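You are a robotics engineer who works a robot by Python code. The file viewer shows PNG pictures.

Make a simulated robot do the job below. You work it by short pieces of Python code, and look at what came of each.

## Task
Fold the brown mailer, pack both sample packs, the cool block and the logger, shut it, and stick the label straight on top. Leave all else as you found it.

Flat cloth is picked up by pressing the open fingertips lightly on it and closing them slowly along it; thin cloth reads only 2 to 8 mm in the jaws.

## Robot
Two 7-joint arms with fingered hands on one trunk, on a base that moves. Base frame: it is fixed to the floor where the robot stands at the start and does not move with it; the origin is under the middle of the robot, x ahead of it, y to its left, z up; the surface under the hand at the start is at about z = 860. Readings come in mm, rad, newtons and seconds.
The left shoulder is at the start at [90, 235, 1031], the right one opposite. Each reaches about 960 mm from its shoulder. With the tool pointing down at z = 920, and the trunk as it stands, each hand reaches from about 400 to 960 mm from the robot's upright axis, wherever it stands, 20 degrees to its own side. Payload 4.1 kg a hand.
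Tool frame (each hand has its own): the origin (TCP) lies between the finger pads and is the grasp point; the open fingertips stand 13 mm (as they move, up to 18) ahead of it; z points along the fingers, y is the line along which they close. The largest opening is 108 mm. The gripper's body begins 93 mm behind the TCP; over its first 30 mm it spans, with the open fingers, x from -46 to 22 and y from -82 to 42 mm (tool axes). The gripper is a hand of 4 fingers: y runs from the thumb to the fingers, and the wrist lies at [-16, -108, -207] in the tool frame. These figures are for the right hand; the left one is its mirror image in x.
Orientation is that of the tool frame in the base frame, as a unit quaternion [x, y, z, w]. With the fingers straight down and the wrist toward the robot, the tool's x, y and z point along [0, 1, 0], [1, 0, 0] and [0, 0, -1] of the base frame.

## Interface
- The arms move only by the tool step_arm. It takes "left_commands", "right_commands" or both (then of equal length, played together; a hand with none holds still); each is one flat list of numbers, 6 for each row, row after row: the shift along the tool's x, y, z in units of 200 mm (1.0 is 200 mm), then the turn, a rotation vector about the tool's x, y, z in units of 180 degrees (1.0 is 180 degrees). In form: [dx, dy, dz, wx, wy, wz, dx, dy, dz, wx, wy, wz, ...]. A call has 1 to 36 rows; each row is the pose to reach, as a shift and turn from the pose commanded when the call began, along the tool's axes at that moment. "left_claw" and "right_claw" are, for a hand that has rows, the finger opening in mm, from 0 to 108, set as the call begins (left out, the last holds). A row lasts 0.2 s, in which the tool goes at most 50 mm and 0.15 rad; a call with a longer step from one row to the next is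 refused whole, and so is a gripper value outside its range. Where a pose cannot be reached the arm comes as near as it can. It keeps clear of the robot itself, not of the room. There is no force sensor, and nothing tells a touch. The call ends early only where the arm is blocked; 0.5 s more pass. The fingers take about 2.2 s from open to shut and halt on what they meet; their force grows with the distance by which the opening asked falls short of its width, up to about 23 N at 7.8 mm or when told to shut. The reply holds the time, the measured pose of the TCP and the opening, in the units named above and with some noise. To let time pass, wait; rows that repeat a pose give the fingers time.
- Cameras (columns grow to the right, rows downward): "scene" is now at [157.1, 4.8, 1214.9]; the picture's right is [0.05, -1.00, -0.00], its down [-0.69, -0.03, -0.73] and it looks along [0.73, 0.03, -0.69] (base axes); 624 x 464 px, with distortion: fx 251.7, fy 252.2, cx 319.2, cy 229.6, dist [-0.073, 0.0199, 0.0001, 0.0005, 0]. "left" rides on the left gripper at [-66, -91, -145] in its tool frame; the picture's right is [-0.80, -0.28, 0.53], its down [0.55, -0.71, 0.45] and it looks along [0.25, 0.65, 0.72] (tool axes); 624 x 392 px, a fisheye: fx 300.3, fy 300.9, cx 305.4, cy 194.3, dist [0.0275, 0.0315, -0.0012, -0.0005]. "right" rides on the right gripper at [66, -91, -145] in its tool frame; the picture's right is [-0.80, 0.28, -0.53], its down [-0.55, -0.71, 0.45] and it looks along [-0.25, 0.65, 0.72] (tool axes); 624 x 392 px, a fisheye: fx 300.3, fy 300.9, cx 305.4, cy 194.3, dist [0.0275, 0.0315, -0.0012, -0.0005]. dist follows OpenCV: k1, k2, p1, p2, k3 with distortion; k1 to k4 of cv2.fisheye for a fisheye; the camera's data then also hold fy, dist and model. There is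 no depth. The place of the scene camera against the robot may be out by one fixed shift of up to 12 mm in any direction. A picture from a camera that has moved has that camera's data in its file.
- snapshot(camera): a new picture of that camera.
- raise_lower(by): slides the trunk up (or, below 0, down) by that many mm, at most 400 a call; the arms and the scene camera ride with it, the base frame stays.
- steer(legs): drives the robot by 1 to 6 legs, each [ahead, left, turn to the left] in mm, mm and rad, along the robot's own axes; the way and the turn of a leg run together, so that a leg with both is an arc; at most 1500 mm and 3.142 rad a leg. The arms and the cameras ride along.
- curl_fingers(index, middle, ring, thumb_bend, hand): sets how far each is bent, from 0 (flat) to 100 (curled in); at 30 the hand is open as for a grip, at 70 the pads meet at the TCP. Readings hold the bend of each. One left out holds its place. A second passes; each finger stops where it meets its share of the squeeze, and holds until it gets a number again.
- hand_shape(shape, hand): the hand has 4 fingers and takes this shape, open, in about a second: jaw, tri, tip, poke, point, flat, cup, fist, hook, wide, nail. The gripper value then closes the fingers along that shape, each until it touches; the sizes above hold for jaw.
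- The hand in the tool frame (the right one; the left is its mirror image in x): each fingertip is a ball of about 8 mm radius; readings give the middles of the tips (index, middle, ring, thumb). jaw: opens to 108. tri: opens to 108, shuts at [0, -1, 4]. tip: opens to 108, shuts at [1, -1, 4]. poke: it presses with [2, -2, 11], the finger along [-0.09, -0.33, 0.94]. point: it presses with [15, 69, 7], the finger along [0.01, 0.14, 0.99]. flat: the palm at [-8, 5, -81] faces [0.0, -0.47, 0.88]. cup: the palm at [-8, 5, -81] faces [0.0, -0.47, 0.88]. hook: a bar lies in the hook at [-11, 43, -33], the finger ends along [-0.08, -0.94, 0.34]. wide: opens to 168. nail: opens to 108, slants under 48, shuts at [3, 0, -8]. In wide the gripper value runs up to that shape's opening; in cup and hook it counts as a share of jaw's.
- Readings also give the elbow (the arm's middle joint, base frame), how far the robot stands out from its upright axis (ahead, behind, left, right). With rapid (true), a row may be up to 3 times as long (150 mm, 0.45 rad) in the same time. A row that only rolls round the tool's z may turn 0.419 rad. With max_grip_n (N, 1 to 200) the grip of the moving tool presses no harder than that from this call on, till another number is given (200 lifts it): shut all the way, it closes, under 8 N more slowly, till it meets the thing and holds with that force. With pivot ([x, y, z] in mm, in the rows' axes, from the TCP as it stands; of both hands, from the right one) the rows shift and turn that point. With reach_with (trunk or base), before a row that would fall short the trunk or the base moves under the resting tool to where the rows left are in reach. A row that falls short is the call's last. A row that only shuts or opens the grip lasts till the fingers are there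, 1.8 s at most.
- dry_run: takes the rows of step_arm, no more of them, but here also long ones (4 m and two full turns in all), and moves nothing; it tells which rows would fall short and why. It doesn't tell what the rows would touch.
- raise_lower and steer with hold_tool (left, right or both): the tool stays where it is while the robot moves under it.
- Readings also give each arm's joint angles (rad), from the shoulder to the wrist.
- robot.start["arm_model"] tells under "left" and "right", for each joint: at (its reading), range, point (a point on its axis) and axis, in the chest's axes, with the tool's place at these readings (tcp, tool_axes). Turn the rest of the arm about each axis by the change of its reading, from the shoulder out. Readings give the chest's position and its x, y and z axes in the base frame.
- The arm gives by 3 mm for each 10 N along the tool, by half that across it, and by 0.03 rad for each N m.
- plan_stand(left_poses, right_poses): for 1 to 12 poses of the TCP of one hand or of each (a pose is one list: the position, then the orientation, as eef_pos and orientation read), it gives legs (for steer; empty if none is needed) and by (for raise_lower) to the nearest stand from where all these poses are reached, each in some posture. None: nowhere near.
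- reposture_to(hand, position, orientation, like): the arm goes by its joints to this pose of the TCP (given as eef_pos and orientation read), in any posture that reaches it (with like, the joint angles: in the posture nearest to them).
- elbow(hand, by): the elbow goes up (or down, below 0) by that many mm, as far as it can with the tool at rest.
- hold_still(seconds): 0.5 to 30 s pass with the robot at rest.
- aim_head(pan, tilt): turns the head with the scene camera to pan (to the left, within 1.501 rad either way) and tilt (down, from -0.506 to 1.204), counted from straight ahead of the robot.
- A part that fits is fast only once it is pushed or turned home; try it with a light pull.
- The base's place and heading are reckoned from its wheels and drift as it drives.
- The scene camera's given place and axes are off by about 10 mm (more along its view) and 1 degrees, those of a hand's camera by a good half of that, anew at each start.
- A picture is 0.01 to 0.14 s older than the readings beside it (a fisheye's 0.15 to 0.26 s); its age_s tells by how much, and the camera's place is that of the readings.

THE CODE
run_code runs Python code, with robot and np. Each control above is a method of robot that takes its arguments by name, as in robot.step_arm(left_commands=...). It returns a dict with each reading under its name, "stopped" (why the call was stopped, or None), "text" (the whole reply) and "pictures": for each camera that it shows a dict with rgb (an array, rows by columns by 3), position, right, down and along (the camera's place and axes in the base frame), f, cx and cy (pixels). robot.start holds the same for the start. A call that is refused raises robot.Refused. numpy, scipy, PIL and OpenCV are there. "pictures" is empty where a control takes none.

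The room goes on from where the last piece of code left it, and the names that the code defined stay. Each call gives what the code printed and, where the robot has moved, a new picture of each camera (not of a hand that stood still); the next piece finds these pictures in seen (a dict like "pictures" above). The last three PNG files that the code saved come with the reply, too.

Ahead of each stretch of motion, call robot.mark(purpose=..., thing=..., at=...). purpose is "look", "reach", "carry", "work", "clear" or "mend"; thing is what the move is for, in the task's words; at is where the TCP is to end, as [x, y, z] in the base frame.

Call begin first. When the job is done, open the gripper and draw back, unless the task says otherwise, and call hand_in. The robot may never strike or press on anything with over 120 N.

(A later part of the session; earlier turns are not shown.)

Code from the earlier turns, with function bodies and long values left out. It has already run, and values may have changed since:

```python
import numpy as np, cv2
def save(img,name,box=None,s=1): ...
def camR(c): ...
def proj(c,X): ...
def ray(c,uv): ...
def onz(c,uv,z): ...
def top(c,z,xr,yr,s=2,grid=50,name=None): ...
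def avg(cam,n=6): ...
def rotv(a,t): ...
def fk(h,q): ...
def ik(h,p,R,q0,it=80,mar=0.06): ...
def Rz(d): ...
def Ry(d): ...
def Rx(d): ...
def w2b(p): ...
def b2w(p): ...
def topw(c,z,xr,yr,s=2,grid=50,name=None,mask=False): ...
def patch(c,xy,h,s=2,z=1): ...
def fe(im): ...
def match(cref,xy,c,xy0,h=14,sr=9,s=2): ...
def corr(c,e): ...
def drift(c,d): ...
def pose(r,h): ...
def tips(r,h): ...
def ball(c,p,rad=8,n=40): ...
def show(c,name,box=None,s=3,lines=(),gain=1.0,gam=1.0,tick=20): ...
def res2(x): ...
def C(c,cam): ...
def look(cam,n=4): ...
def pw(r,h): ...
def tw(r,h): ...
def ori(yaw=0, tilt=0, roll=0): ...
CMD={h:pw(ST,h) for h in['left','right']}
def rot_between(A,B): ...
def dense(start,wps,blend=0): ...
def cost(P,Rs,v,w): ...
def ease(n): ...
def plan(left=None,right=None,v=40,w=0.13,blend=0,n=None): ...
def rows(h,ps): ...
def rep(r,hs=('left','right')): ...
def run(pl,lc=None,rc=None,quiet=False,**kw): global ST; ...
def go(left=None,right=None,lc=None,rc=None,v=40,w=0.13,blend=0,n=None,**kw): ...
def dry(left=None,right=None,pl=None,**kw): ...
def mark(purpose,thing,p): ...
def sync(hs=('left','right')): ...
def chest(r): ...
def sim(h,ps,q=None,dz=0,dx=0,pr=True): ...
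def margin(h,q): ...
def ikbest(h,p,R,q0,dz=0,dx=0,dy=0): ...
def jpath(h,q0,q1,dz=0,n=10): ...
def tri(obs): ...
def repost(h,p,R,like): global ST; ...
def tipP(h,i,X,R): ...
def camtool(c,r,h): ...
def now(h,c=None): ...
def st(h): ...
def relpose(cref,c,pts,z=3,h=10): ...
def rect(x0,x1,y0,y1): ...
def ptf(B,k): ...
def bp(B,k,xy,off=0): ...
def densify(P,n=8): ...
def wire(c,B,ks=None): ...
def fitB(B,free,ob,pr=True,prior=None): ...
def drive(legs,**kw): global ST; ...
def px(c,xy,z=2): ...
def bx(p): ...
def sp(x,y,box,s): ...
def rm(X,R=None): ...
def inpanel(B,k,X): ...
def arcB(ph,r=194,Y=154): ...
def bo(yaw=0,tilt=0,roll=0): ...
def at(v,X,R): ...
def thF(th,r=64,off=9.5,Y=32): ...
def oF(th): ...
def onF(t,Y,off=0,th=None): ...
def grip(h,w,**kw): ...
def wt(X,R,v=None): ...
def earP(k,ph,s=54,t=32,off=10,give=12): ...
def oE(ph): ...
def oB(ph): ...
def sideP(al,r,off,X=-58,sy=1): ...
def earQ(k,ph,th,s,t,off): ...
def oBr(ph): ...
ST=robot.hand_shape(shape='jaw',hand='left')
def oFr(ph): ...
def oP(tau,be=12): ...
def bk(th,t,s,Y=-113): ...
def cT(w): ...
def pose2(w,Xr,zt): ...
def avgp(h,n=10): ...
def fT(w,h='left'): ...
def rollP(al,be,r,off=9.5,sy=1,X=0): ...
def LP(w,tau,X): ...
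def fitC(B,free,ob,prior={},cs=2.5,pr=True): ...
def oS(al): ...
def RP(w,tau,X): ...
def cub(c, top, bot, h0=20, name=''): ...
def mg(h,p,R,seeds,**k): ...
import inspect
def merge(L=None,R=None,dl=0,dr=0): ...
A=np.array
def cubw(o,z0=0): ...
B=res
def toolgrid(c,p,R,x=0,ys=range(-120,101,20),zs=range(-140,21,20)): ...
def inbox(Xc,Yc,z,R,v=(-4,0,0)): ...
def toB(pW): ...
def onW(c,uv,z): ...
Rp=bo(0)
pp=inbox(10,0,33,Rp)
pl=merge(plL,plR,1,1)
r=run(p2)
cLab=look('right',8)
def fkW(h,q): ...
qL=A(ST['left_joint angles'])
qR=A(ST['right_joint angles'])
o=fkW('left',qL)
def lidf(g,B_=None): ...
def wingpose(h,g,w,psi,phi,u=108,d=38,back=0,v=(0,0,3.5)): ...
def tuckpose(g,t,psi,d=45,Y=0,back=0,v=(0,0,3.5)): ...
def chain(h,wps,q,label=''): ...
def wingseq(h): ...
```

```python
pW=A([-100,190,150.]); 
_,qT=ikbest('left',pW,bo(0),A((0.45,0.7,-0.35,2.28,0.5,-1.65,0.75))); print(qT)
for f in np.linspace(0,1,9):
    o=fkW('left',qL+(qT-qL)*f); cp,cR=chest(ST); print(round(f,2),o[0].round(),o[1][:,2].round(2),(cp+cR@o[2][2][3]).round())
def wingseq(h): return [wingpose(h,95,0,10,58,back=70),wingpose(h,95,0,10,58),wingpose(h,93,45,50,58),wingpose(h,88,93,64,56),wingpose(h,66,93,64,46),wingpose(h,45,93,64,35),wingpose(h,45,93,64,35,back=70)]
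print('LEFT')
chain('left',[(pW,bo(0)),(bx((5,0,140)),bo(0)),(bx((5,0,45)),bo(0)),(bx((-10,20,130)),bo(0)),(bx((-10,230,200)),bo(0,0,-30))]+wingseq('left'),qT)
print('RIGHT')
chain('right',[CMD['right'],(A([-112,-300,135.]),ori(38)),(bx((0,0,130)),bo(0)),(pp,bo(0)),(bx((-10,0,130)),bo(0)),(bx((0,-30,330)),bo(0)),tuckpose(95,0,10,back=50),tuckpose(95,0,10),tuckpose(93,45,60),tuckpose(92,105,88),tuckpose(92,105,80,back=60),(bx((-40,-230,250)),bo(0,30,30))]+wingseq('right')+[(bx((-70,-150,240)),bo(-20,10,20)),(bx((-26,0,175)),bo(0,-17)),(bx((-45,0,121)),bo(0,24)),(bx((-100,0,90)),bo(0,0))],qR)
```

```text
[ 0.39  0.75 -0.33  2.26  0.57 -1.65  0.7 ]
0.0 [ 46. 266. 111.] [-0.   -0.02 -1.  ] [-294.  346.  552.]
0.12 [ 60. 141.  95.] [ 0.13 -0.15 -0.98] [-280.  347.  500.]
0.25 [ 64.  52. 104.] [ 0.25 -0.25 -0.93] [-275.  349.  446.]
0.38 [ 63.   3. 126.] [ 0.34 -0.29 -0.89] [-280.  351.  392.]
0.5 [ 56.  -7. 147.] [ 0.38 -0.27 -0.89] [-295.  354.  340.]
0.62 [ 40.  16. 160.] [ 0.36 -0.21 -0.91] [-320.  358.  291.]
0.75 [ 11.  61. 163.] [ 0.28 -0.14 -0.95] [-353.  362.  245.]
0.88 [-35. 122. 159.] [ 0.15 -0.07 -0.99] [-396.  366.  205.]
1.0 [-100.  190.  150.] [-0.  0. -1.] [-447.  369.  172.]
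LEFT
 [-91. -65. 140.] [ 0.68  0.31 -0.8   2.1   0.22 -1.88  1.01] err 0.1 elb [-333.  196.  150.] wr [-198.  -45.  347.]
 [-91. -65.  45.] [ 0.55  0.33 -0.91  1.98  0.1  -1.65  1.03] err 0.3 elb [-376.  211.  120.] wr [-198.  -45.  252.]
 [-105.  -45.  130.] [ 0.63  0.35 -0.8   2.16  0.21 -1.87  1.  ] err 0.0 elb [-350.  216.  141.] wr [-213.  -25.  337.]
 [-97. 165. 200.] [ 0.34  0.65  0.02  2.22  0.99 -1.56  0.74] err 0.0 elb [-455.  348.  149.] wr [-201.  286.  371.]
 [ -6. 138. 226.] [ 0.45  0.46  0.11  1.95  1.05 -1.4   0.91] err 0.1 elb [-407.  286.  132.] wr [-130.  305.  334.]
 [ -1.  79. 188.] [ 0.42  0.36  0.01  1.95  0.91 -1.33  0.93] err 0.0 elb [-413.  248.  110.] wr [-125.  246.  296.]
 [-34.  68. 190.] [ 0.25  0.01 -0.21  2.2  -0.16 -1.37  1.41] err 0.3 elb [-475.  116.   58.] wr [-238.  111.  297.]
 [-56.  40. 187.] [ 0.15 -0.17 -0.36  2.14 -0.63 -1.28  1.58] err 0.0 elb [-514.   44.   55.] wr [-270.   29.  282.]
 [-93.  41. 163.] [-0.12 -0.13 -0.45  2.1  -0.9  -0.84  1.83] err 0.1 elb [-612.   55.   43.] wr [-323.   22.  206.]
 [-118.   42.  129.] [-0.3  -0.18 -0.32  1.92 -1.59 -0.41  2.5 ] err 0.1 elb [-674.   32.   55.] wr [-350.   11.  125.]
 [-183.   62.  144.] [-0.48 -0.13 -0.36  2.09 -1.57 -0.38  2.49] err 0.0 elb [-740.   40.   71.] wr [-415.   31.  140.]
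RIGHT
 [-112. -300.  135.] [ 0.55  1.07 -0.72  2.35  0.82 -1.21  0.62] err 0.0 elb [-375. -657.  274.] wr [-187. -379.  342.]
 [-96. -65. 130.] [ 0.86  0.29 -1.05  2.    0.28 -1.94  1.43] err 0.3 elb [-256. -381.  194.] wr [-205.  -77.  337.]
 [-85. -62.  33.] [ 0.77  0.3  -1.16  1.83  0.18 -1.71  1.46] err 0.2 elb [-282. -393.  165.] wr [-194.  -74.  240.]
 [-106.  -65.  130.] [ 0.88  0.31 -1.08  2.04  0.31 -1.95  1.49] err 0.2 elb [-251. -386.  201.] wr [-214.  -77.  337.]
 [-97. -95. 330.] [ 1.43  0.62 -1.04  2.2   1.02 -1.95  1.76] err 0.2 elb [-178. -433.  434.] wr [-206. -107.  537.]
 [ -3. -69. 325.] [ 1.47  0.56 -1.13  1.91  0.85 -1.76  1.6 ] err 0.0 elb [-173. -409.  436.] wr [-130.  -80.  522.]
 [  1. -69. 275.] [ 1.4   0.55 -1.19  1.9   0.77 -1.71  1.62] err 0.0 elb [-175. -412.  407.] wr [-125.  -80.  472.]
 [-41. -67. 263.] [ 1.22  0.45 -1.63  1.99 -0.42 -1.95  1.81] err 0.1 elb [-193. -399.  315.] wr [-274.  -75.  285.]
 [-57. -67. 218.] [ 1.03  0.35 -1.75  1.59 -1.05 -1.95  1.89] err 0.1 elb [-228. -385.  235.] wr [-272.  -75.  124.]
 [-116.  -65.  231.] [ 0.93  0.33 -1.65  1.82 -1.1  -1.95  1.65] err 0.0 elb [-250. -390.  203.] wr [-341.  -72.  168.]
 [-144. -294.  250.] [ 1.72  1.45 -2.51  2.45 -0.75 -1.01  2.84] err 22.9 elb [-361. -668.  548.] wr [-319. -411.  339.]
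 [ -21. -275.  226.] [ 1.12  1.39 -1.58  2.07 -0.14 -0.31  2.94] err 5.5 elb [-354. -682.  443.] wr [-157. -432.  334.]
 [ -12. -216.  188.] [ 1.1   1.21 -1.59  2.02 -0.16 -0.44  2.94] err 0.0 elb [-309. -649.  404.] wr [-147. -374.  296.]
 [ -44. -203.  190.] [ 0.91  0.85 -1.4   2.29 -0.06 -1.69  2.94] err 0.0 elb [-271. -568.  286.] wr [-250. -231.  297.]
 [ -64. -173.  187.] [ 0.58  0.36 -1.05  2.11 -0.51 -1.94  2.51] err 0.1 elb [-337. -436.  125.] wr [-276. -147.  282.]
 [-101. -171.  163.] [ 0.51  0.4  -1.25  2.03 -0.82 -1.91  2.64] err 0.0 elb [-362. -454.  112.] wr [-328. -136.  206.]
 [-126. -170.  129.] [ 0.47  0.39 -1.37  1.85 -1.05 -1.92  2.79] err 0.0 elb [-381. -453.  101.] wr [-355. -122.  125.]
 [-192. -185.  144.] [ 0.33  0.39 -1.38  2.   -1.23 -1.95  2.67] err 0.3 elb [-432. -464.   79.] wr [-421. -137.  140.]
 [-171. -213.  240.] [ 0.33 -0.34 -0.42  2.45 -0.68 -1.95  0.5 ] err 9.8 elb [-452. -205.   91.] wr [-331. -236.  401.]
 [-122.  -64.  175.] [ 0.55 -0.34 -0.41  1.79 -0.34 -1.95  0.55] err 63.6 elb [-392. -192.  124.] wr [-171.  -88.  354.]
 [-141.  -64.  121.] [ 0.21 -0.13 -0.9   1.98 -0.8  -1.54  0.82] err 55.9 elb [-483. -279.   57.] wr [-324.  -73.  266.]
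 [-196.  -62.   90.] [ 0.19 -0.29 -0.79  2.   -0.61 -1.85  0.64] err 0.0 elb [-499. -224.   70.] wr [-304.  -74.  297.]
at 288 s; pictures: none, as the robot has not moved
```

```python
RNG=A(robot.start['arm_model']['left']['range'])
def chainx(h,wps,q,off=(0,0,0),pr=True,names=None,cpR=None):
    cp,cR=chest(ST) if cpR is None else cpR; cp=cp+A(off,float); save=CMD[h]; cur=wps[0]; q=A(q,float); res=[]
    q=ik(h,cR.T@(cur[0]-cp),cR.T@cur[1],q)[0]
    for i,w_ in enumerate(wps[1:]):
        CMD[h]=cur; ps=plan(**{h:[w_]},v=30,w=0.1)[h]; cur=w_; worst=0; m=9
        for p,R in ps:
            o=ik(h,cR.T@(p-cp),cR.T@R,q); q=o[0]; worst=max(worst,o[1]); m=min(m,np.minimum(q-RNG[:,0],RNG[:,1]-q).min())
        f=fk(h,q); el=cp+cR@f[2][3]; wr=cp+cR@f[2][5]; res.append((m,worst))
        if pr: print(i+1,w_[0].round(),q.round(2),'mar',round(m,2),'err',round(float(worst),1),'elb',el.round(),'wr',wr.round())
    CMD[h]=save; return q,A(res)
def seqR(): return [(bx((-10,0,130)),bo(0)),(bx((0,-30,330)),bo(0,10)),tuckpose(95,0,10,back=50),tuckpose(95,0,10),tuckpose(93,45,60),tuckpose(92,105,88),tuckpose(92,105,80,back=60),(bx((-40,-230,250)),bo(0,30,30))]+wingseq('right')+[(bx((-70,-150,240)),bo(-10,10,20)),(bx((-26,0,175)),bo(0,-12)),(bx((-45,0,121)),bo(0,24)),(bx((-100,0,90)),bo(0,0)),(A([-240,-380,140.]),ori(0,60)),(A([-170,-380,74.]),ori(0,75)),(bx((-50,0,90)),ori(0,70))]
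def seqL(): return [(bx((-10,20,130)),bo(0)),(bx((-10,230,200)),bo(0,0,-30))]+wingseq('left')
qR0=(0.7,0.33,-0.95,2.04,0.25,-1.9,1.2); qL0=(0.63,0.35,-0.8,2.16,0.21,-1.87,1.0)
for off in [(0,0,0),(-100,0,0),(-150,50,0),(-150,50,-80),(-200,50,0),(-200,50,-100),(-150,50,80),(-100,50,80),(-250,50,0)]:
    _,a=chainx('right',seqR(),qR0,off,False); _,b=chainx('left',seqL(),qL0,off,False)
    print(off,'R',a[:,0].round(1).tolist(),a[:,1].max().round(),'L',b[:,0].round(1).tolist(),b[:,1].max().round())
```

```text
(0, 0, 0) R [0.1, 0.1, 0.3, 0.1, 0.1, 0.1, 0.1, 0.1, 0.1, 0.1, 0.1, 0.1, 0.1, 0.1, 0.1, 0.1, 0.1, 0.1, 0.1, 0.3, 0.3] 35.0 L [0.1, 0.3, 0.6, 0.3, 0.2, 0.2, 0.2, 0.2] 0.0
(-100, 0, 0) R [0.1, 0.1, 0.3, 0.4, 0.3, 0.3, 0.2, 0.2, 0.7, 0.3, 0.2, 0.1, 0.1, 0.1, 0.1, 0.1, 0.3, 0.3, 0.2, 0.2, 0.2] 0.0 L [0.3, 0.6, 0.8, 0.5, 0.3, 0.3, 0.2, 0.3] 0.0
(-150, 50, 0) R [0.1, 0.2, 0.4, 0.4, 0.7, 0.6, 0.4, 0.4, 0.9, 0.5, 0.4, 0.2, 0.1, 0.1, 0.2, 0.2, 0.5, 0.5, 0.3, 0.4, 0.4] 0.0 L [0.4, 0.6, 0.7, 0.4, 0.2, 0.2, 0.3, 0.3] 0.0
(-150, 50, -80) R [0.1, 0.1, 0.3, 0.4, 0.6, 0.6, 0.3, 0.3, 0.8, 0.5, 0.3, 0.2, 0.1, 0.1, 0.1, 0.2, 0.4, 0.4, 0.1, 0.3, 0.3] 0.0 L [0.3, 0.4, 0.7, 0.4, 0.3, 0.3, 0.3, 0.4] 0.0
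(-200, 50, 0) R [0.3, 0.3, 0.6, 0.6, 0.7, 0.7, 0.5, 0.5, 0.4, 0.1, 0.1, 0.1, 0.5, 0.5, 0.1, 0.1, 0.1, 0.1, 0.1, 0.3, 0.6] 71.0 L [0.5, 0.7, 0.7, 0.4, 0.3, 0.3, 0.3, 0.3] 0.0
(-200, 50, -100) R [0.2, 0.2, 0.5, 0.5, 0.8, 0.7, 0.4, 0.4, 1.0, 0.6, 0.4, 0.3, 0.2, 0.2, 0.2, 0.4, 0.5, 0.5, 0.2, 0.4, 0.5] 0.0 L [0.4, 0.5, 0.7, 0.5, 0.3, 0.3, 0.4, 0.4] 0.0
(-150, 50, 80) R [0.2, 0.3, 0.5, 0.6, 0.6, 0.6, 0.5, 0.6, 0.7, 0.4, 0.3, 0.1, 0.1, 0.1, 0.2, 0.3, 0.4, 0.5, 0.5, 0.3, 0.3] 0.0 L [0.6, 0.8, 0.8, 0.4, 0.2, 0.2, 0.1, 0.1] 0.0
(-100, 50, 80) R [0.1, 0.1, 0.4, 0.4, 0.5, 0.5, 0.4, 0.4, 0.6, 0.3, 0.2, 0.1, 0.1, 0.1, 0.2, 0.2, 0.4, 0.4, 0.4, 0.3, 0.4] 0.0 L [0.5, 0.7, 0.8, 0.3, 0.1, 0.1, 0.1, 0.1] 0.0
(-250, 50, 0) R [0.4, 0.4, 0.6, 0.6, 0.7, 0.7, 0.7, 0.3, 0.3, 0.5, 0.3, 0.1, 0.1, 0.1, 0.2, 0.6, 0.7, 0.6, 0.5, 0.3, 0.3] 0.0 L [0.6, 0.6, 0.5, 0.5, 0.3, 0.3, 0.2, 0.3] 0.0
at 288 s; pictures: none, as the robot has not moved
```

```python
for yaw in (-60,-90):
  q,_=chainx('left',[CMD['left'],(A([0,250,120.]),bo(-25)),(A([-105,190,140.]),bo(yaw*0.8)),(bx((0,0,135)),bo(yaw)),(bx((2,0,45)),bo(yaw)),(bx((-10,20,130)),bo(yaw)),(bx((-10,230,200)),bo(-30,0,-20))],qL)
  for off in [(-150,50,-80),(-200,50,-100),(-250,50,-100),(-250,50,0)]:
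    p0=bx((-10,230,200))+A(off)
    _,b=chainx('left',[(p0,bo(-30,0,-20))]+wingseq('left'),q,off,off==(-200,50,-100)); print(off,b[:,0].round(2),b[:,1].max().round())
```

```text
1 [  0. 250. 120.] [ 1.54  1.25 -2.12  1.48 -0.71  0.27  2.51] mar 0.06 err 0.5 elb [-351.  415.  507.] wr [-89. 314. 327.]
2 [-105.  190.  140.] [ 1.51  1.41 -2.01  1.79 -0.81  0.36  2.26] mar 0.46 err 0.2 elb [-401.  445.  515.] wr [-162.  283.  347.]
3 [-96. -65. 135.] [ 1.8   0.81 -2.19  1.76 -0.88  0.14  2.68] mar 0.32 err 0.1 elb [-245.  268.  555.] wr [-132.   38.  342.]
4 [-94. -65.  45.] [ 1.63  0.72 -2.2   1.65 -0.92  0.05  2.64] mar 0.33 err 0.0 elb [-225.  256.  485.] wr [-130.   38.  252.]
5 [-105.  -45.  130.] [ 1.79  0.86 -2.2   1.8  -0.91  0.13  2.66] mar 0.34 err 0.0 elb [-254.  286.  553.] wr [-141.   58.  337.]
6 [-97. 165. 200.] [ 1.55  1.43 -1.97  1.77 -0.58  0.47  2.54] mar 0.35 err 0.1 elb [-409.  447.  526.] wr [-143.  295.  389.]
(-150, 50, -80) [0.06 0.06 0.06 0.06 0.06 0.06 0.08] 0.0
1 [ -6. 138. 226.] [ 1.58  0.91 -1.94  1.01  0.18  0.48  2.94] mar 0.06 err 0.1 elb [-458.  368.  391.] wr [-130.  305.  334.]
2 [ -1.  79. 188.] [ 1.53  0.82 -1.9   1.03  0.18  0.36  2.92] mar 0.07 err 0.0 elb [-441.  344.  368.] wr [-125.  246.  296.]
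3 [-34.  68. 190.] [ 1.5   0.88 -1.69  1.69  0.38 -0.91  2.94] mar 0.06 err 0.2 elb [-453.  364.  371.] wr [-238.  111.  297.]
4 [-56.  40. 187.] [ 1.35  0.72 -1.45  1.73  0.29 -1.39  2.94] mar 0.06 err 0.0 elb [-433.  327.  303.] wr [-270.   29.  282.]
5 [-93.  41. 163.] [ 1.12  0.66 -1.37  1.77 -0.16 -1.52  2.94] mar 0.06 err 0.0 elb [-456.  332.  216.] wr [-323.   22.  206.]
6 [-118.   42.  129.] [ 0.92  0.57 -1.32  1.67 -0.56 -1.54  2.94] mar 0.06 err 0.0 elb [-486.  316.  138.] wr [-350.   11.  125.]
7 [-183.   62.  144.] [ 0.85  0.65 -1.32  1.91 -0.6  -1.67  2.88] mar 0.08 err 0.0 elb [-511.  351.  133.] wr [-415.   31.  140.]
(-200, 50, -100) [0.06 0.07 0.06 0.06 0.06 0.06 0.08] 0.0
(-250, 50, -100) [0.06 0.07 0.06 0.06 0.06 0.06 0.09] 0.0
(-250, 50, 0) [0.12 0.13 0.06 0.06 0.06 0.07 0.1 ] 112.0
1 [  0. 250. 120.] [ 1.54  1.25 -2.12  1.48 -0.71  0.27  2.51] mar 0.06 err 0.5 elb [-351.  415.  507.] wr [-89. 314. 327.]
2 [-105.  190.  140.] [ 1.34  1.36 -1.78  1.65 -0.67  0.71  1.77] mar 0.47 err 0.1 elb [-389.  445.  480.] wr [-119.  299.  347.]
3 [-96. -65. 135.] [ 1.52  0.84 -1.82  1.58 -0.76  0.63  1.98] mar 0.75 err 0.1 elb [-245.  301.  469.] wr [-76.  42. 342.]
4 [-94. -65.  45.] [ 1.37  0.75 -1.83  1.47 -0.77  0.57  1.88] mar 0.74 err 0.3 elb [-239.  289.  404.] wr [-74.  42. 252.]
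5 [-105.  -45.  130.] [ 1.5   0.89 -1.82  1.62 -0.77  0.63  1.96] mar 0.74 err 0.0 elb [-255.  318.  467.] wr [-85.  63. 337.]
6 [-97. 165. 200.] [ 1.55  1.43 -1.97  1.77 -0.58  0.47  2.54] mar 0.47 err 0.2 elb [-408.  447.  526.] wr [-143.  295.  389.]
(-150, 50, -80) [0.06 0.06 0.06 0.06 0.06 0.06 0.08] 0.0
1 [ -6. 138. 226.] [ 1.58  0.91 -1.94  1.01  0.18  0.48  2.94] mar 0.06 err 0.1 elb [-458.  368.  391.] wr [-130.  305.  334.]
2 [ -1.  79. 188.] [ 1.53  0.82 -1.9   1.03  0.18  0.36  2.92] mar 0.07 err 0.0 elb [-441.  344.  368.] wr [-125.  246.  296.]
3 [-34.  68. 190.] [ 1.5   0.88 -1.69  1.69  0.38 -0.91  2.94] mar 0.06 err 0.2 elb [-453.  364.  371.] wr [-238.  111.  297.]
4 [-56.  40. 187.] [ 1.35  0.72 -1.45  1.73  0.29 -1.39  2.94] mar 0.06 err 0.0 elb [-433.  327.  303.] wr [-270.   29.  282.]
5 [-93.  41. 163.] [ 1.12  0.66 -1.37  1.77 -0.16 -1.52  2.94] mar 0.06 err 0.0 elb [-456.  332.  216.] wr [-323.   22.  206.]
6 [-118.   42.  129.] [ 0.92  0.57 -1.32  1.67 -0.56 -1.54  2.94] mar 0.06 err 0.0 elb [-486.  316.  138.] wr [-350.   11.  125.]
7 [-183.   62.  144.] [ 0.85  0.65 -1.32  1.91 -0.6  -1.67  2.88] mar 0.08 err 0.0 elb [-511.  351.  133.] wr [-415.   31.  140.]
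(-200, 50, -100) [0.06 0.07 0.06 0.06 0.06 0.06 0.08] 0.0
(-250, 50, -100) [0.06 0.07 0.06 0.06 0.06 0.06 0.09] 0.0
(-250, 50, 0) [0.12 0.13 0.06 0.06 0.06 0.07 0.1 ] 112.0
at 288 s; pictures: none, as the robot has not moved
```

```python
mark('carry','logger',CMD['left'][0])
r=robot.elbow(hand='left',by=-370); ST=r
print(r['stopped']); print([l for l in r['text'].split('\n') if 'left' in l or 'elbow' in l]); rep(r)
```

```text
None
['left_eef_pos: [578.1, 598.0, 966.2]', 'left_orientation: [0.658, 0.753, -0.006, 0.004]', 'left_gripper_width: 64.6', 'left_shape: jaw', 'left_bend: [47.0, 46.0, 51.0, 45.0]', 'left_fingertips: [[-8.4, 39.6, 4.0], [10.3, 39.5, 4.5], [26.6, 33.6, 0.1], [3.8, -41.7, 3.3]]', 'left_joint angles: [1.777, 1.025, -2.578, 1.422, -0.527, 0.03, 2.948]', 'left_elbow: [228.1, 614.2, 1412.1]', 'left hand out of reach, approached as far as the arm can: row 1', 'right_elbow: [282.5, -449.0, 1215.1]', 'trunk travel left (down, up): [-787.0, 153.0]']
left tcp [ 47.6 266.4 106.2] err [-0.5  1.3  0.3] [0. 0. 0.] w 64.6 q [ 1.78  1.02 -2.58  1.42 -0.53  0.03  2.95] elb [-294.  346.  552.]
   tips [[86.8, 256.0, 102.2], [87.6, 274.7, 101.4], [82.5, 291.3, 105.6], [6.2, 272.1, 103.0]]
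right tcp [-104.  -431.8  126.5] err [-2.3 -1.2  0.8] [ 0.7 -0.1 -0.2] w 51.0 q [ 0.46  1.35 -0.54  2.09  1.64 -0.96 -0.44] elb [-433. -710.  355.]
   tips [[-99.8, -399.9, 122.1], [-82.6, -407.0, 123.2], [-66.2, -413.5, 127.4], [-114.9, -467.4, 122.8]]
at 289 s; pictures: scene
```

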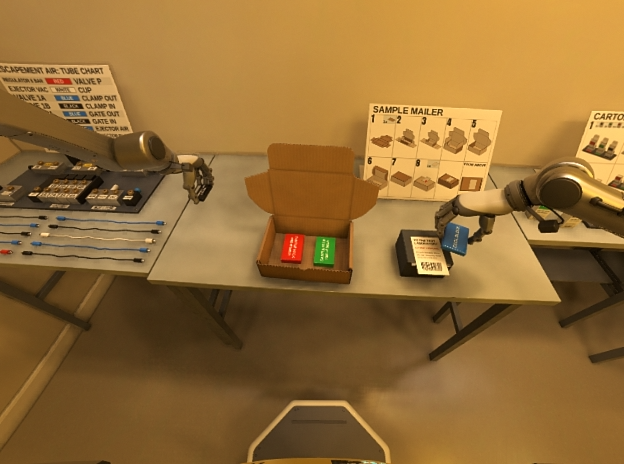

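```python
sync(('left',))
pL,RL=CMD['left']
plL=plan(left=[(pL+A([-8,0,8]),bo(-14)),(A([0,255,122.]),bo(-32)),(A([-100,215,140.]),bo(-62))],v=24,w=0.11,blend=10)
wp=[(A([-112,-300,135.]),ori(38)),(pp+A([-14,-45,100]),ori(4)),(pp+A([-3,0,70]),Rp),(pp+A([0,0,22]),Rp),(pp,Rp)]
plR=plan(right=wp,v=42,w=0.14,blend=25)
pl=merge(plL,plR,0,0)
for a,b in zip(pl['left'],pl['right']): print(a[0].round(),np.degrees(np.arctan2(a[1][1,1],a[1][0,1])).round(),b[0].round(),np.degrees(np.arctan2(b[1][1,1],b[1][0,1])).round())
dry(pl=pl)
sim('left',pl['left'],A(ST['left_joint angles']))
```

```text
[ 46. 266. 107.] -5.0 [-103. -418.  127.] 64.0
[ 44. 266. 110.] -9.0 [-105. -391.  128.] 58.0
[ 40. 266. 114.] -15.0 [-108. -355.  131.] 50.0
[ 28. 263. 116.] -21.0 [-110. -320.  134.] 42.0
[ 15. 259. 119.] -27.0 [-111. -281.  135.] 35.0
[  1. 255. 122.] -33.0 [-108. -240.  134.] 27.0
[-18. 248. 125.] -39.0 [-105. -198.  134.] 20.0
[-38. 240. 129.] -45.0 [-103. -157.  134.] 13.0
[-58. 232. 132.] -51.0 [-100. -115.  132.] 5.0
[-78. 224. 136.] -57.0 [-93. -79. 114.] 0.0
[-93. 218. 139.] -62.0 [-87. -62.  79.] -2.0
[-100.  215.  140.] -64.0 [-86. -62.  48.] -2.0
[-100.  215.  140.] -64.0 [-85. -62.  33.] -2.0
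13 every row is in reach
left fingertips at the last pose, as now bent (base frame): [[457.0, 483.0, 996.0], [473.0, 494.0, 996.0], [483.0, 509.0, 999.0], [420.0, 556.0, 997.0]]
right fingertips at the last pose, as now bent (base frame): [[538.0, 265.0, 891.0], [541.0, 248.0, 891.0], [544.0, 229.0, 895.0], [472.0, 243.0, 892.0]]
left worst 0.7 q [ 1.34  1.41 -1.8   1.66 -0.68  0.62  1.88] elbow [-406.  453.  486.]
at 289 s; pictures: scene
```

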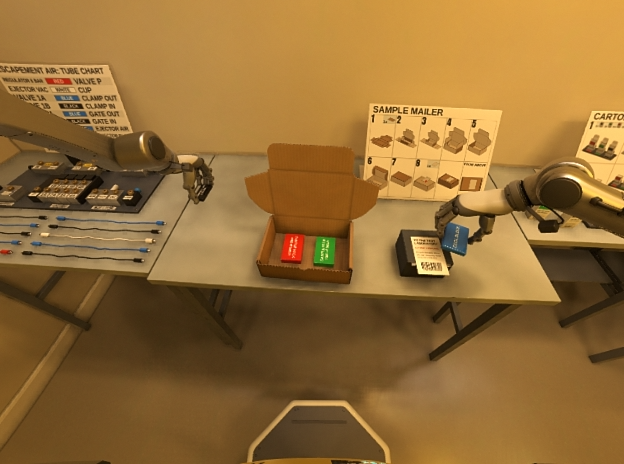

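```python
def say(r):
    for l in r['text'].split('\n'):
        if 'reach' in l or 'block' in l or 'short' in l: print('!!',l)
    if r['stopped']: print('STOPPED',r['stopped'])
mark('carry','cool block (right hand) and logger (left hand)',pp)
r=run(pl); say(r)
c=look('scene'); cr=look('right')
show(c,'s.png',(235,135,385,295),6,gam=0.7,tick=10); show(cr,'r.png',None,2,gam=0.8)
```

```text
t 292.4 rows 13
left tcp [-99.7 215.  140.2] err [0.3 0.  0.2] [-0.   0.1  0.1] w 63.9 q [ 1.39  1.41 -1.85  1.68 -0.66  0.6   1.88] elb [-406.  452.  491.]
   tips [[-89.9, 175.8, 136.2], [-74.6, 182.5, 135.5], [-61.1, 196.5, 140.0], [-114.6, 254.2, 136.9]]
right tcp [-84.2 -60.8  34.5] err [1.3 0.9 1.5] [ 0.4 -0.3 -0. ] w 51.0 q [ 0.76  0.29 -1.15  1.85  0.16 -1.72  1.45] elb [-288. -392.  161.]
   tips [[-52.9, -53.2, 29.9], [-53.1, -71.7, 30.3], [-53.2, -88.8, 34.8], [-123.1, -63.3, 30.9]]
at 292 s; pictures: scene, right, left, s.png, r.png
```

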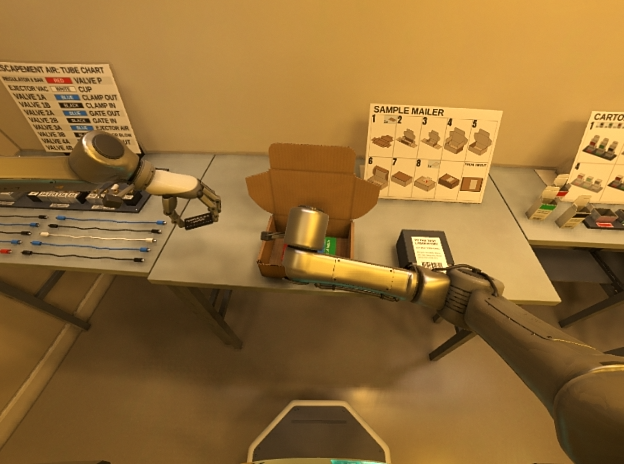

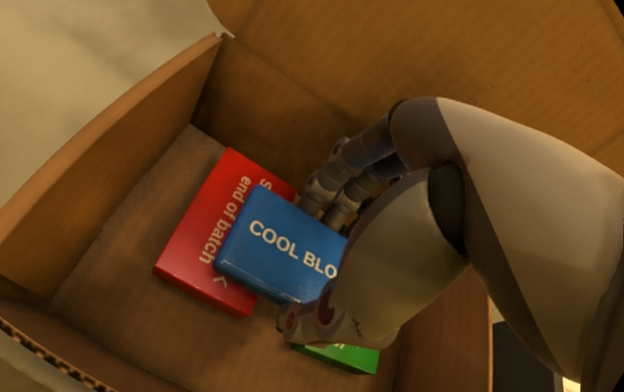

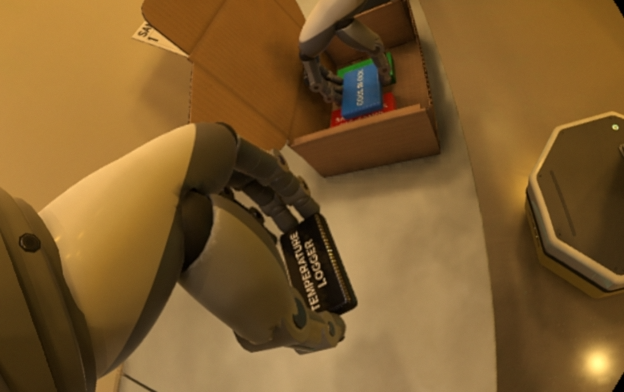

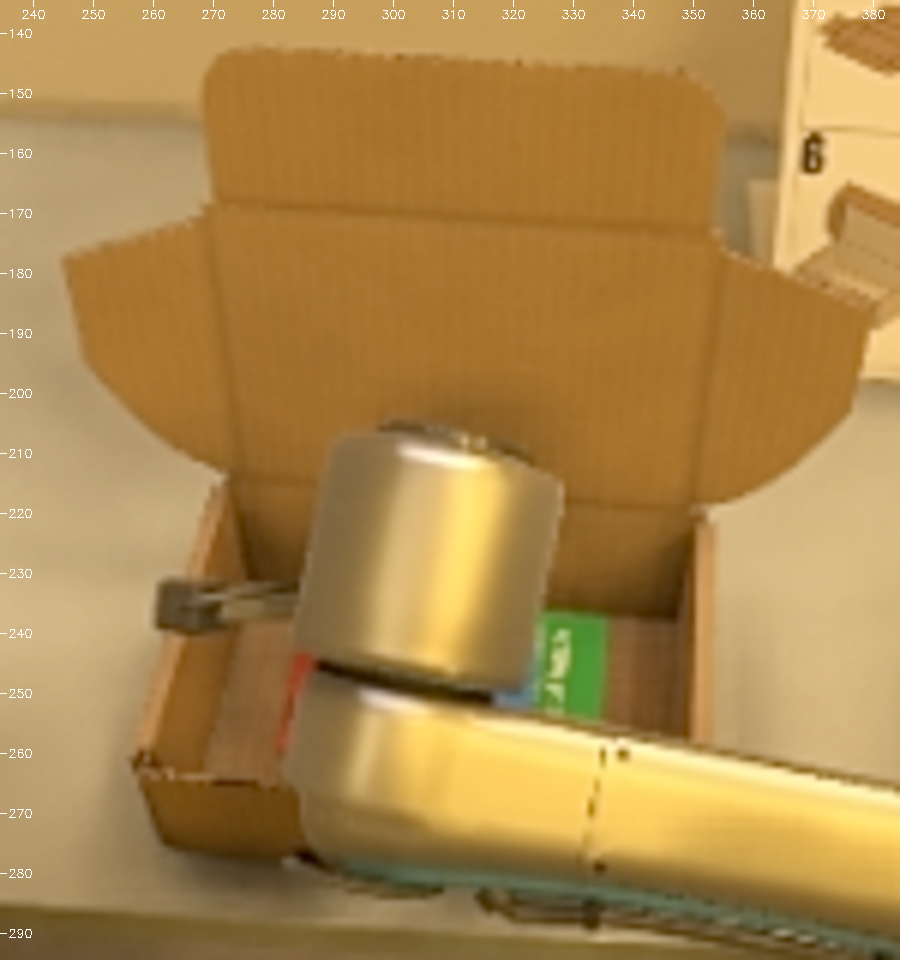

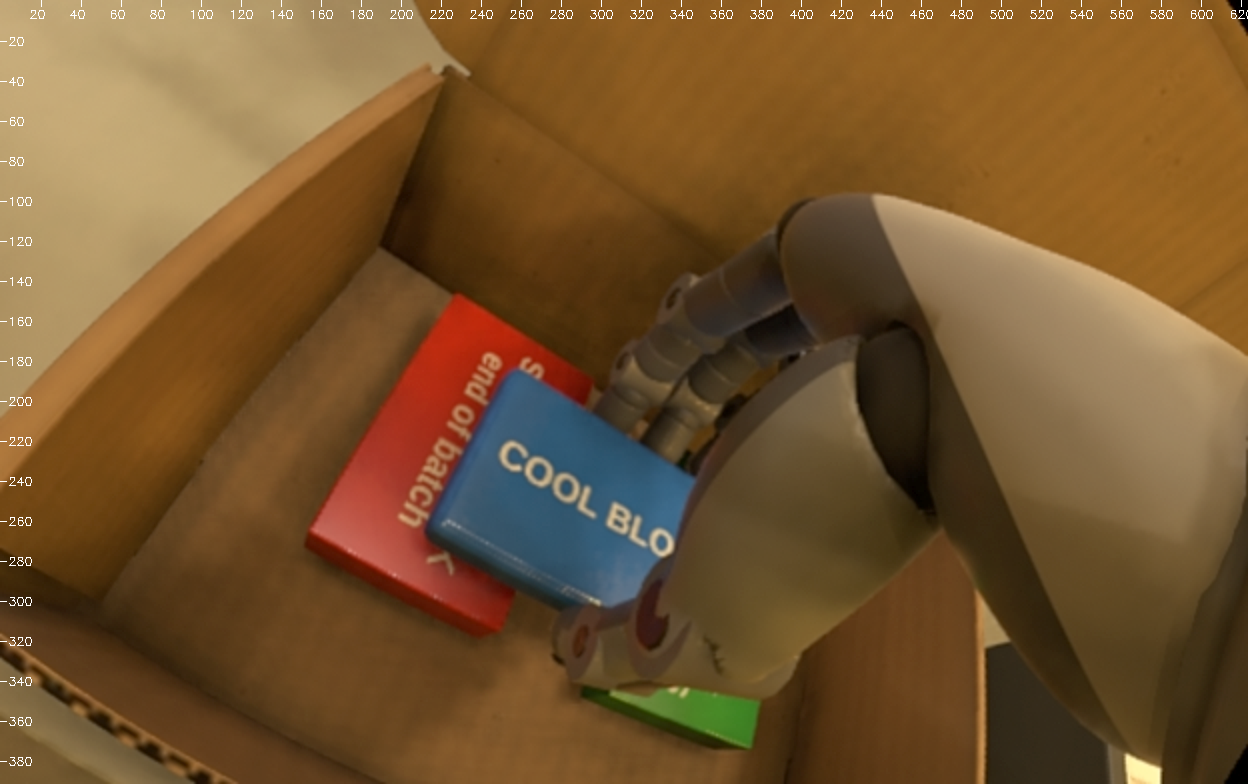

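```python
def holdq(h,pose,q,off0,off1,n=12):
    cp,cR=chest(ST)
    for f in np.linspace(0,1,n):
        c_=cp+A(off0,float)*(1-f)+A(off1,float)*f; q=ik(h,cR.T@(pose[0]-c_),cR.T@pose[1],q)[0]
    return q
qR=A(ST['right_joint angles'])
for off in [(-200,50,-100),(-200,50,-50),(-180,50,-100),(-230,50,-100)]:
  for name,park,hold in [('up',(bx((30,-70,335)),bo(0,15)),True),('side',(bx((-10,-200,200)),bo(0,10)),False),('side2',(bx((-10,-200,200)),bo(0,10)),True)]:
    q,a0=chainx('right',[CMD['right'],(bx((0,-5,130)),bo(0,5)),park],qR,pr=False)
    if hold: q=holdq('right',park,q,(0,0,0),off); st=park
    else: st=(park[0]+A(off),park[1])
    _,a=chainx('right',[st]+seqR()[(2 if name=='up' else 1):],q,off,False)
    print(off,name,a0[:,0].round(2),a[:,0].round(1).tolist(),a[:,1].max().round())
```

```text
(-200, 50, -100) up [0.09 0.06] [0.5, 0.6, 0.6, 0.5, 0.5, 0.4, 0.2, 0.3, 0.1, 0.1, 0.1, 0.3, 0.3, 0.1, 0.1, 0.1, 0.1, 0.1, 0.1, 0.2] 77.0
(-200, 50, -100) side [0.09 0.06] [0.1, 0.2, 0.5, 0.5, 0.7, 0.7, 0.4, 0.4, 1.0, 0.5, 0.3, 0.2, 0.1, 0.1, 0.1, 0.4, 0.6, 0.6, 0.2, 0.4, 0.4] 0.0
(-200, 50, -100) side2 [0.09 0.06] [0.2, 0.2, 0.5, 0.5, 0.8, 0.7, 0.4, 0.4, 1.0, 0.6, 0.4, 0.3, 0.1, 0.2, 0.2, 0.4, 0.5, 0.5, 0.2, 0.4, 0.5] 0.0
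(-200, 50, -50) up [0.09 0.06] [0.5, 0.7, 0.7, 0.5, 0.5, 0.5, 0.5, 0.7, 0.3, 0.1, 0.1, 0.1, 0.1, 0.2, 0.4, 0.6, 0.6, 0.3, 0.4, 0.4] 0.0
(-200, 50, -50) side [0.09 0.06] [0.1, 0.3, 0.5, 0.6, 0.7, 0.7, 0.5, 0.5, 1.0, 0.5, 0.3, 0.2, 0.1, 0.1, 0.2, 0.4, 0.6, 0.6, 0.3, 0.4, 0.4] 0.0
(-200, 50, -50) side2 [0.09 0.06] [0.2, 0.2, 0.5, 0.5, 0.8, 0.7, 0.4, 0.5, 1.0, 0.5, 0.4, 0.2, 0.1, 0.1, 0.2, 0.4, 0.6, 0.6, 0.3, 0.4, 0.4] 0.0
(-180, 50, -100) up [0.09 0.06] [0.4, 0.6, 0.6, 0.5, 0.4, 0.4, 0.4, 0.2, 0.1, 0.1, 0.1, 0.4, 0.2, 0.1, 0.1, 0.1, 0.1, 0.1, 0.1, 0.1] 75.0
(-180, 50, -100) side [0.09 0.06] [0.1, 0.2, 0.4, 0.5, 0.7, 0.6, 0.3, 0.4, 0.9, 0.5, 0.3, 0.2, 0.1, 0.1, 0.1, 0.3, 0.5, 0.5, 0.2, 0.4, 0.4] 0.0
(-180, 50, -100) side2 [0.09 0.06] [0.1, 0.1, 0.4, 0.4, 0.7, 0.7, 0.3, 0.4, 0.9, 0.6, 0.3, 0.3, 0.1, 0.1, 0.2, 0.3, 0.5, 0.5, 0.2, 0.4, 0.4] 0.0
(-230, 50, -100) up [0.09 0.06] [0.6, 0.7, 0.7, 0.6, 0.5, 0.5, 0.1, 0.1, 0.1, 0.1, 0.1, 0.3, 0.4, 0.1, 0.1, 0.1, 0.1, 0.1, 0.2, 0.5] 73.0
(-230, 50, -100) side [0.09 0.06] [0.1, 0.3, 0.6, 0.6, 0.8, 0.8, 0.5, 0.5, 1.2, 0.5, 0.3, 0.2, 0.1, 0.1, 0.2, 0.5, 0.6, 0.6, 0.3, 0.4, 0.4] 0.0
(-230, 50, -100) side2 [0.09 0.06] [0.3, 0.3, 0.6, 0.6, 0.8, 0.8, 0.5, 0.5, 1.2, 0.6, 0.4, 0.2, 0.1, 0.1, 0.2, 0.5, 0.6, 0.6, 0.3, 0.4, 0.5] 0.0
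at 292 s; pictures: none, as the robot has not moved
```

```python
plR=plan(right=[(bx((4,0,75)),bo(0,0)),(bx((-8,-20,130)),bo(0,5)),(bx((-10,-215,190)),bo(0,10))],v=42,w=0.14,blend=25)
Rq=bo(-90); ppl=inbox(8,1,45,Rq,v=(4,-2,0)); print(ppl)
plL=plan(left=[(ppl+A([-6,110,95]),bo(-80)),(ppl+A([-3,8,85]),Rq),(ppl+A([0,0,22]),Rq),(ppl,Rq)],v=36,w=0.12,blend=25)
pl=merge(plL,plR,7,2)
for a,b in zip(pl['left'],pl['right']): print(a[0].round(),b[0].round())
dry(pl=pl)
sim('left',pl['left'],A(ST['left_joint angles']))
```

```text
[-91.68 -66.4   45.  ]
[-100.  215.  140.] [-85. -62.  33.]
[-100.  215.  140.] [-85. -62.  33.]
[-100.  215.  140.] [-87. -63.  46.]
[-100.  215.  140.] [-92. -66.  73.]
[-100.  215.  140.] [-99. -77. 107.]
[-100.  215.  140.] [-105. -100.  134.]
[-100.  215.  140.] [-107. -135.  146.]
[-100.  203.  140.] [-108. -171.  156.]
[-99. 177. 140.] [-110. -206.  167.]
[-99. 142. 140.] [-112. -241.  178.]
[-99. 108. 140.] [-113. -267.  186.]
[-98.  73. 140.] [-113. -280.  190.]
[-97.  39. 139.] [-113. -280.  190.]
[-97.   4. 136.] [-113. -280.  190.]
[-96. -30. 133.] [-113. -280.  190.]
[-94. -58. 117.] [-113. -280.  190.]
[-92. -64.  83.] [-113. -280.  190.]
[-92. -66.  57.] [-113. -280.  190.]
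[-92. -66.  45.] [-113. -280.  190.]
19 every row is in reach
left fingertips at the last pose, as now bent (base frame): [[497.0, 205.0, 902.0], [515.0, 206.0, 902.0], [532.0, 215.0, 905.0], [499.0, 287.0, 903.0]]
right fingertips at the last pose, as now bent (base frame): [[549.0, 45.0, 1052.0], [553.0, 26.0, 1052.0], [555.0, 9.0, 1056.0], [484.0, 22.0, 1041.0]]
left worst 0.2 q [ 1.39  0.74 -1.85  1.46 -0.74  0.56  1.86] elbow [-237.  286.  407.]
at 292 s; pictures: scene
```

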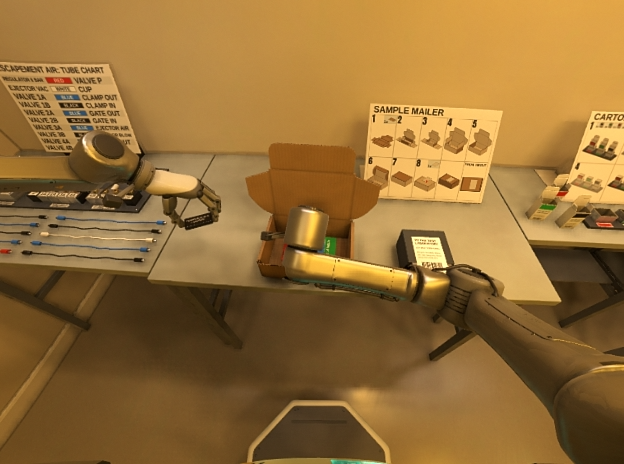

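```python
mark('carry','logger',ppl)
r=run(pl,rc=64); say(r)
c=look('scene'); cl=look('left'); cr=look('right')
show(c,'s.png',(235,135,385,295),6,gam=0.7,tick=10); show(cl,'l.png',None,2,gam=0.7)
```

```text
t 298.2 rows 19
left tcp [-92.1 -67.5  47.5] err [-0.5 -1.1  2.5] [-0.3 -0.3 -0.2] w 64.4 q [ 1.39  0.76 -1.84  1.49 -0.75  0.55  1.87] elb [-241.  286.  411.]
   tips [[-102.5, -106.3, 42.7], [-84.6, -106.4, 43.8], [-66.9, -102.2, 47.7], [-86.6, -26.0, 44.0]]
right tcp [-111.9 -281.7  191.6] err [ 1.6 -1.9  1.6] [ 0.5 -0.1 -0.1] w 64.6 q [ 0.62  0.81 -0.81  2.5   0.28 -1.85  1.3 ] elb [-334. -584.  219.]
   tips [[-72.1, -274.4, 193.0], [-71.9, -291.9, 193.9], [-73.6, -311.4, 198.2], [-151.1, -284.5, 181.4]]
at 298 s; pictures: scene, right, left, s.png, l.png
```

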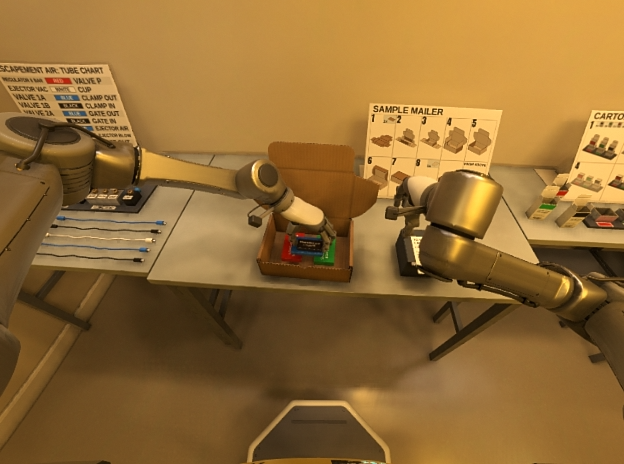

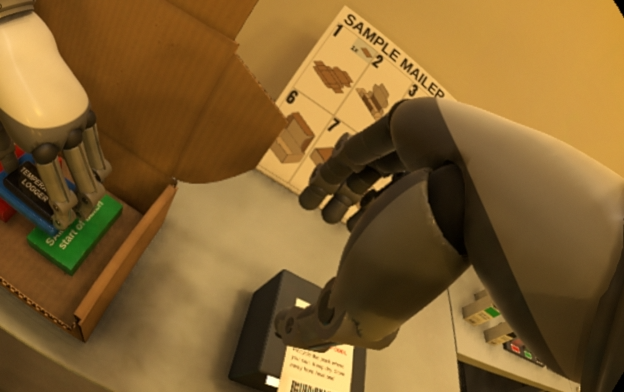

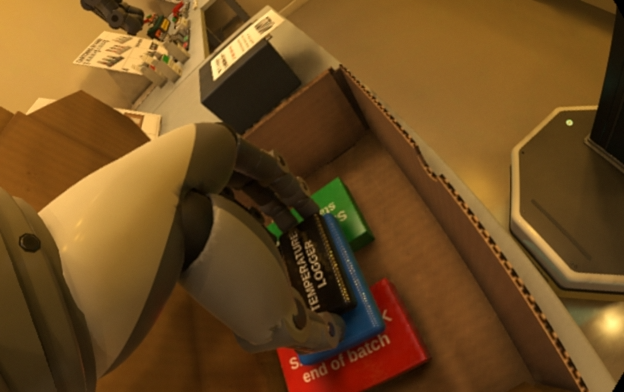

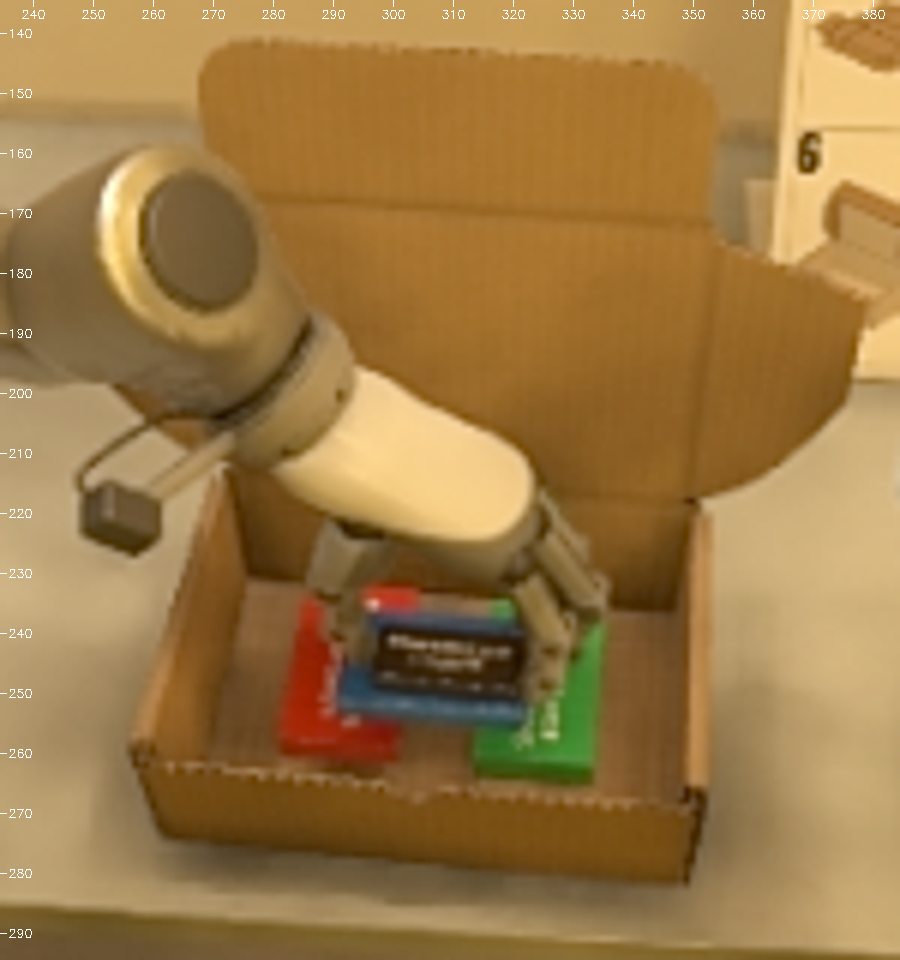

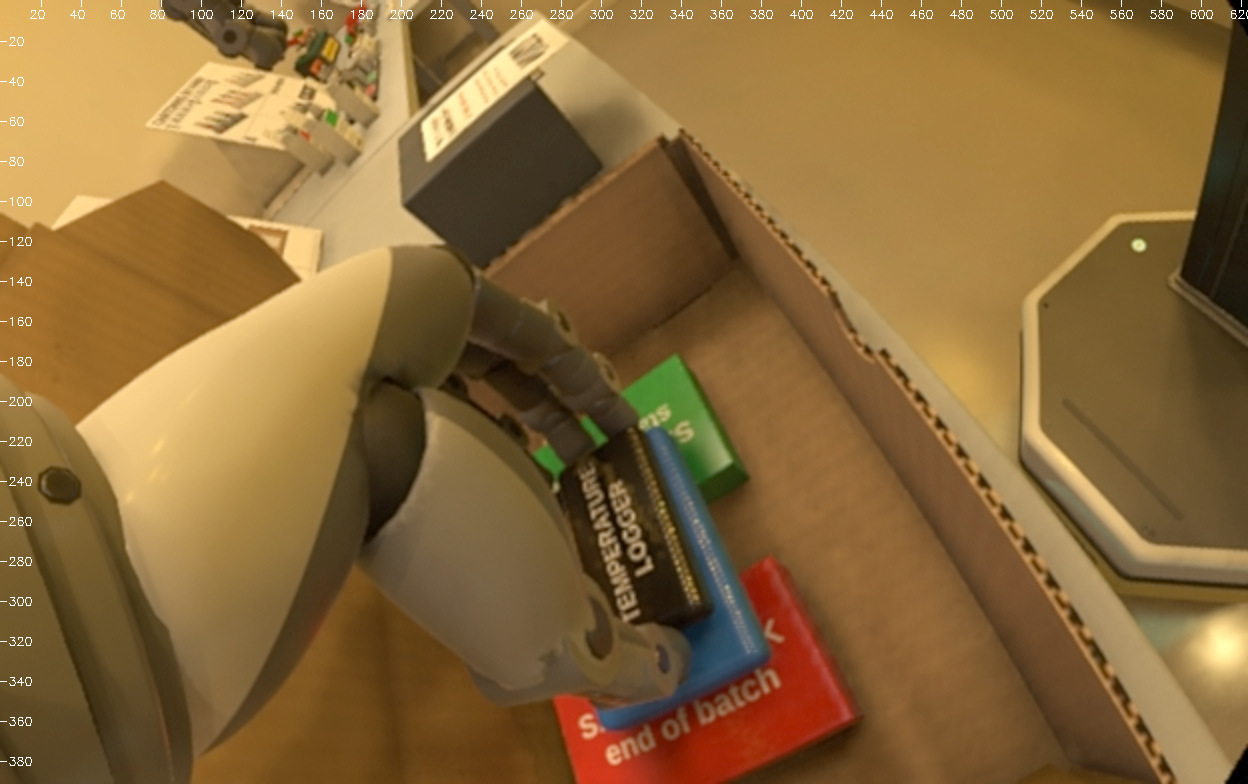

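```python
plL=plan(left=[(ppl+A([0,0,30]),Rq),(ppl+A([-8,12,95]),Rq),(A([-110,130,200.]),bo(-70))],v=40,w=0.12,blend=25)
plL['left']=[(ppl+A([0,0,2]),Rq),(ppl+A([0,0,3.5]),Rq)]+plL['left']
mark('clear','logger',plL['left'][-1][0])
r=run(plL,lc=80); say(r)
c=look('scene',8); c_old=c
show(c,'s.png',(235,135,385,295),6,gam=0.7,tick=10,lines=wire(c,B,['L','T','Wl','Wr','F']))
```

```text
t 301.5 rows 11
left tcp [-115.7  129.9  198.3] err [-5.7 -0.1 -1.7] [-0.2 -0.1 -0. ] w 80.8 q [ 1.56  1.36 -1.87  1.8  -0.74  0.64  2.03] elb [-383.  435.  526.]
   tips [[-109.1, 81.2, 193.8], [-92.1, 87.7, 194.3], [-74.1, 92.7, 197.0], [-125.1, 176.7, 194.9]]
at 302 s; pictures: scene, left, s.png
```

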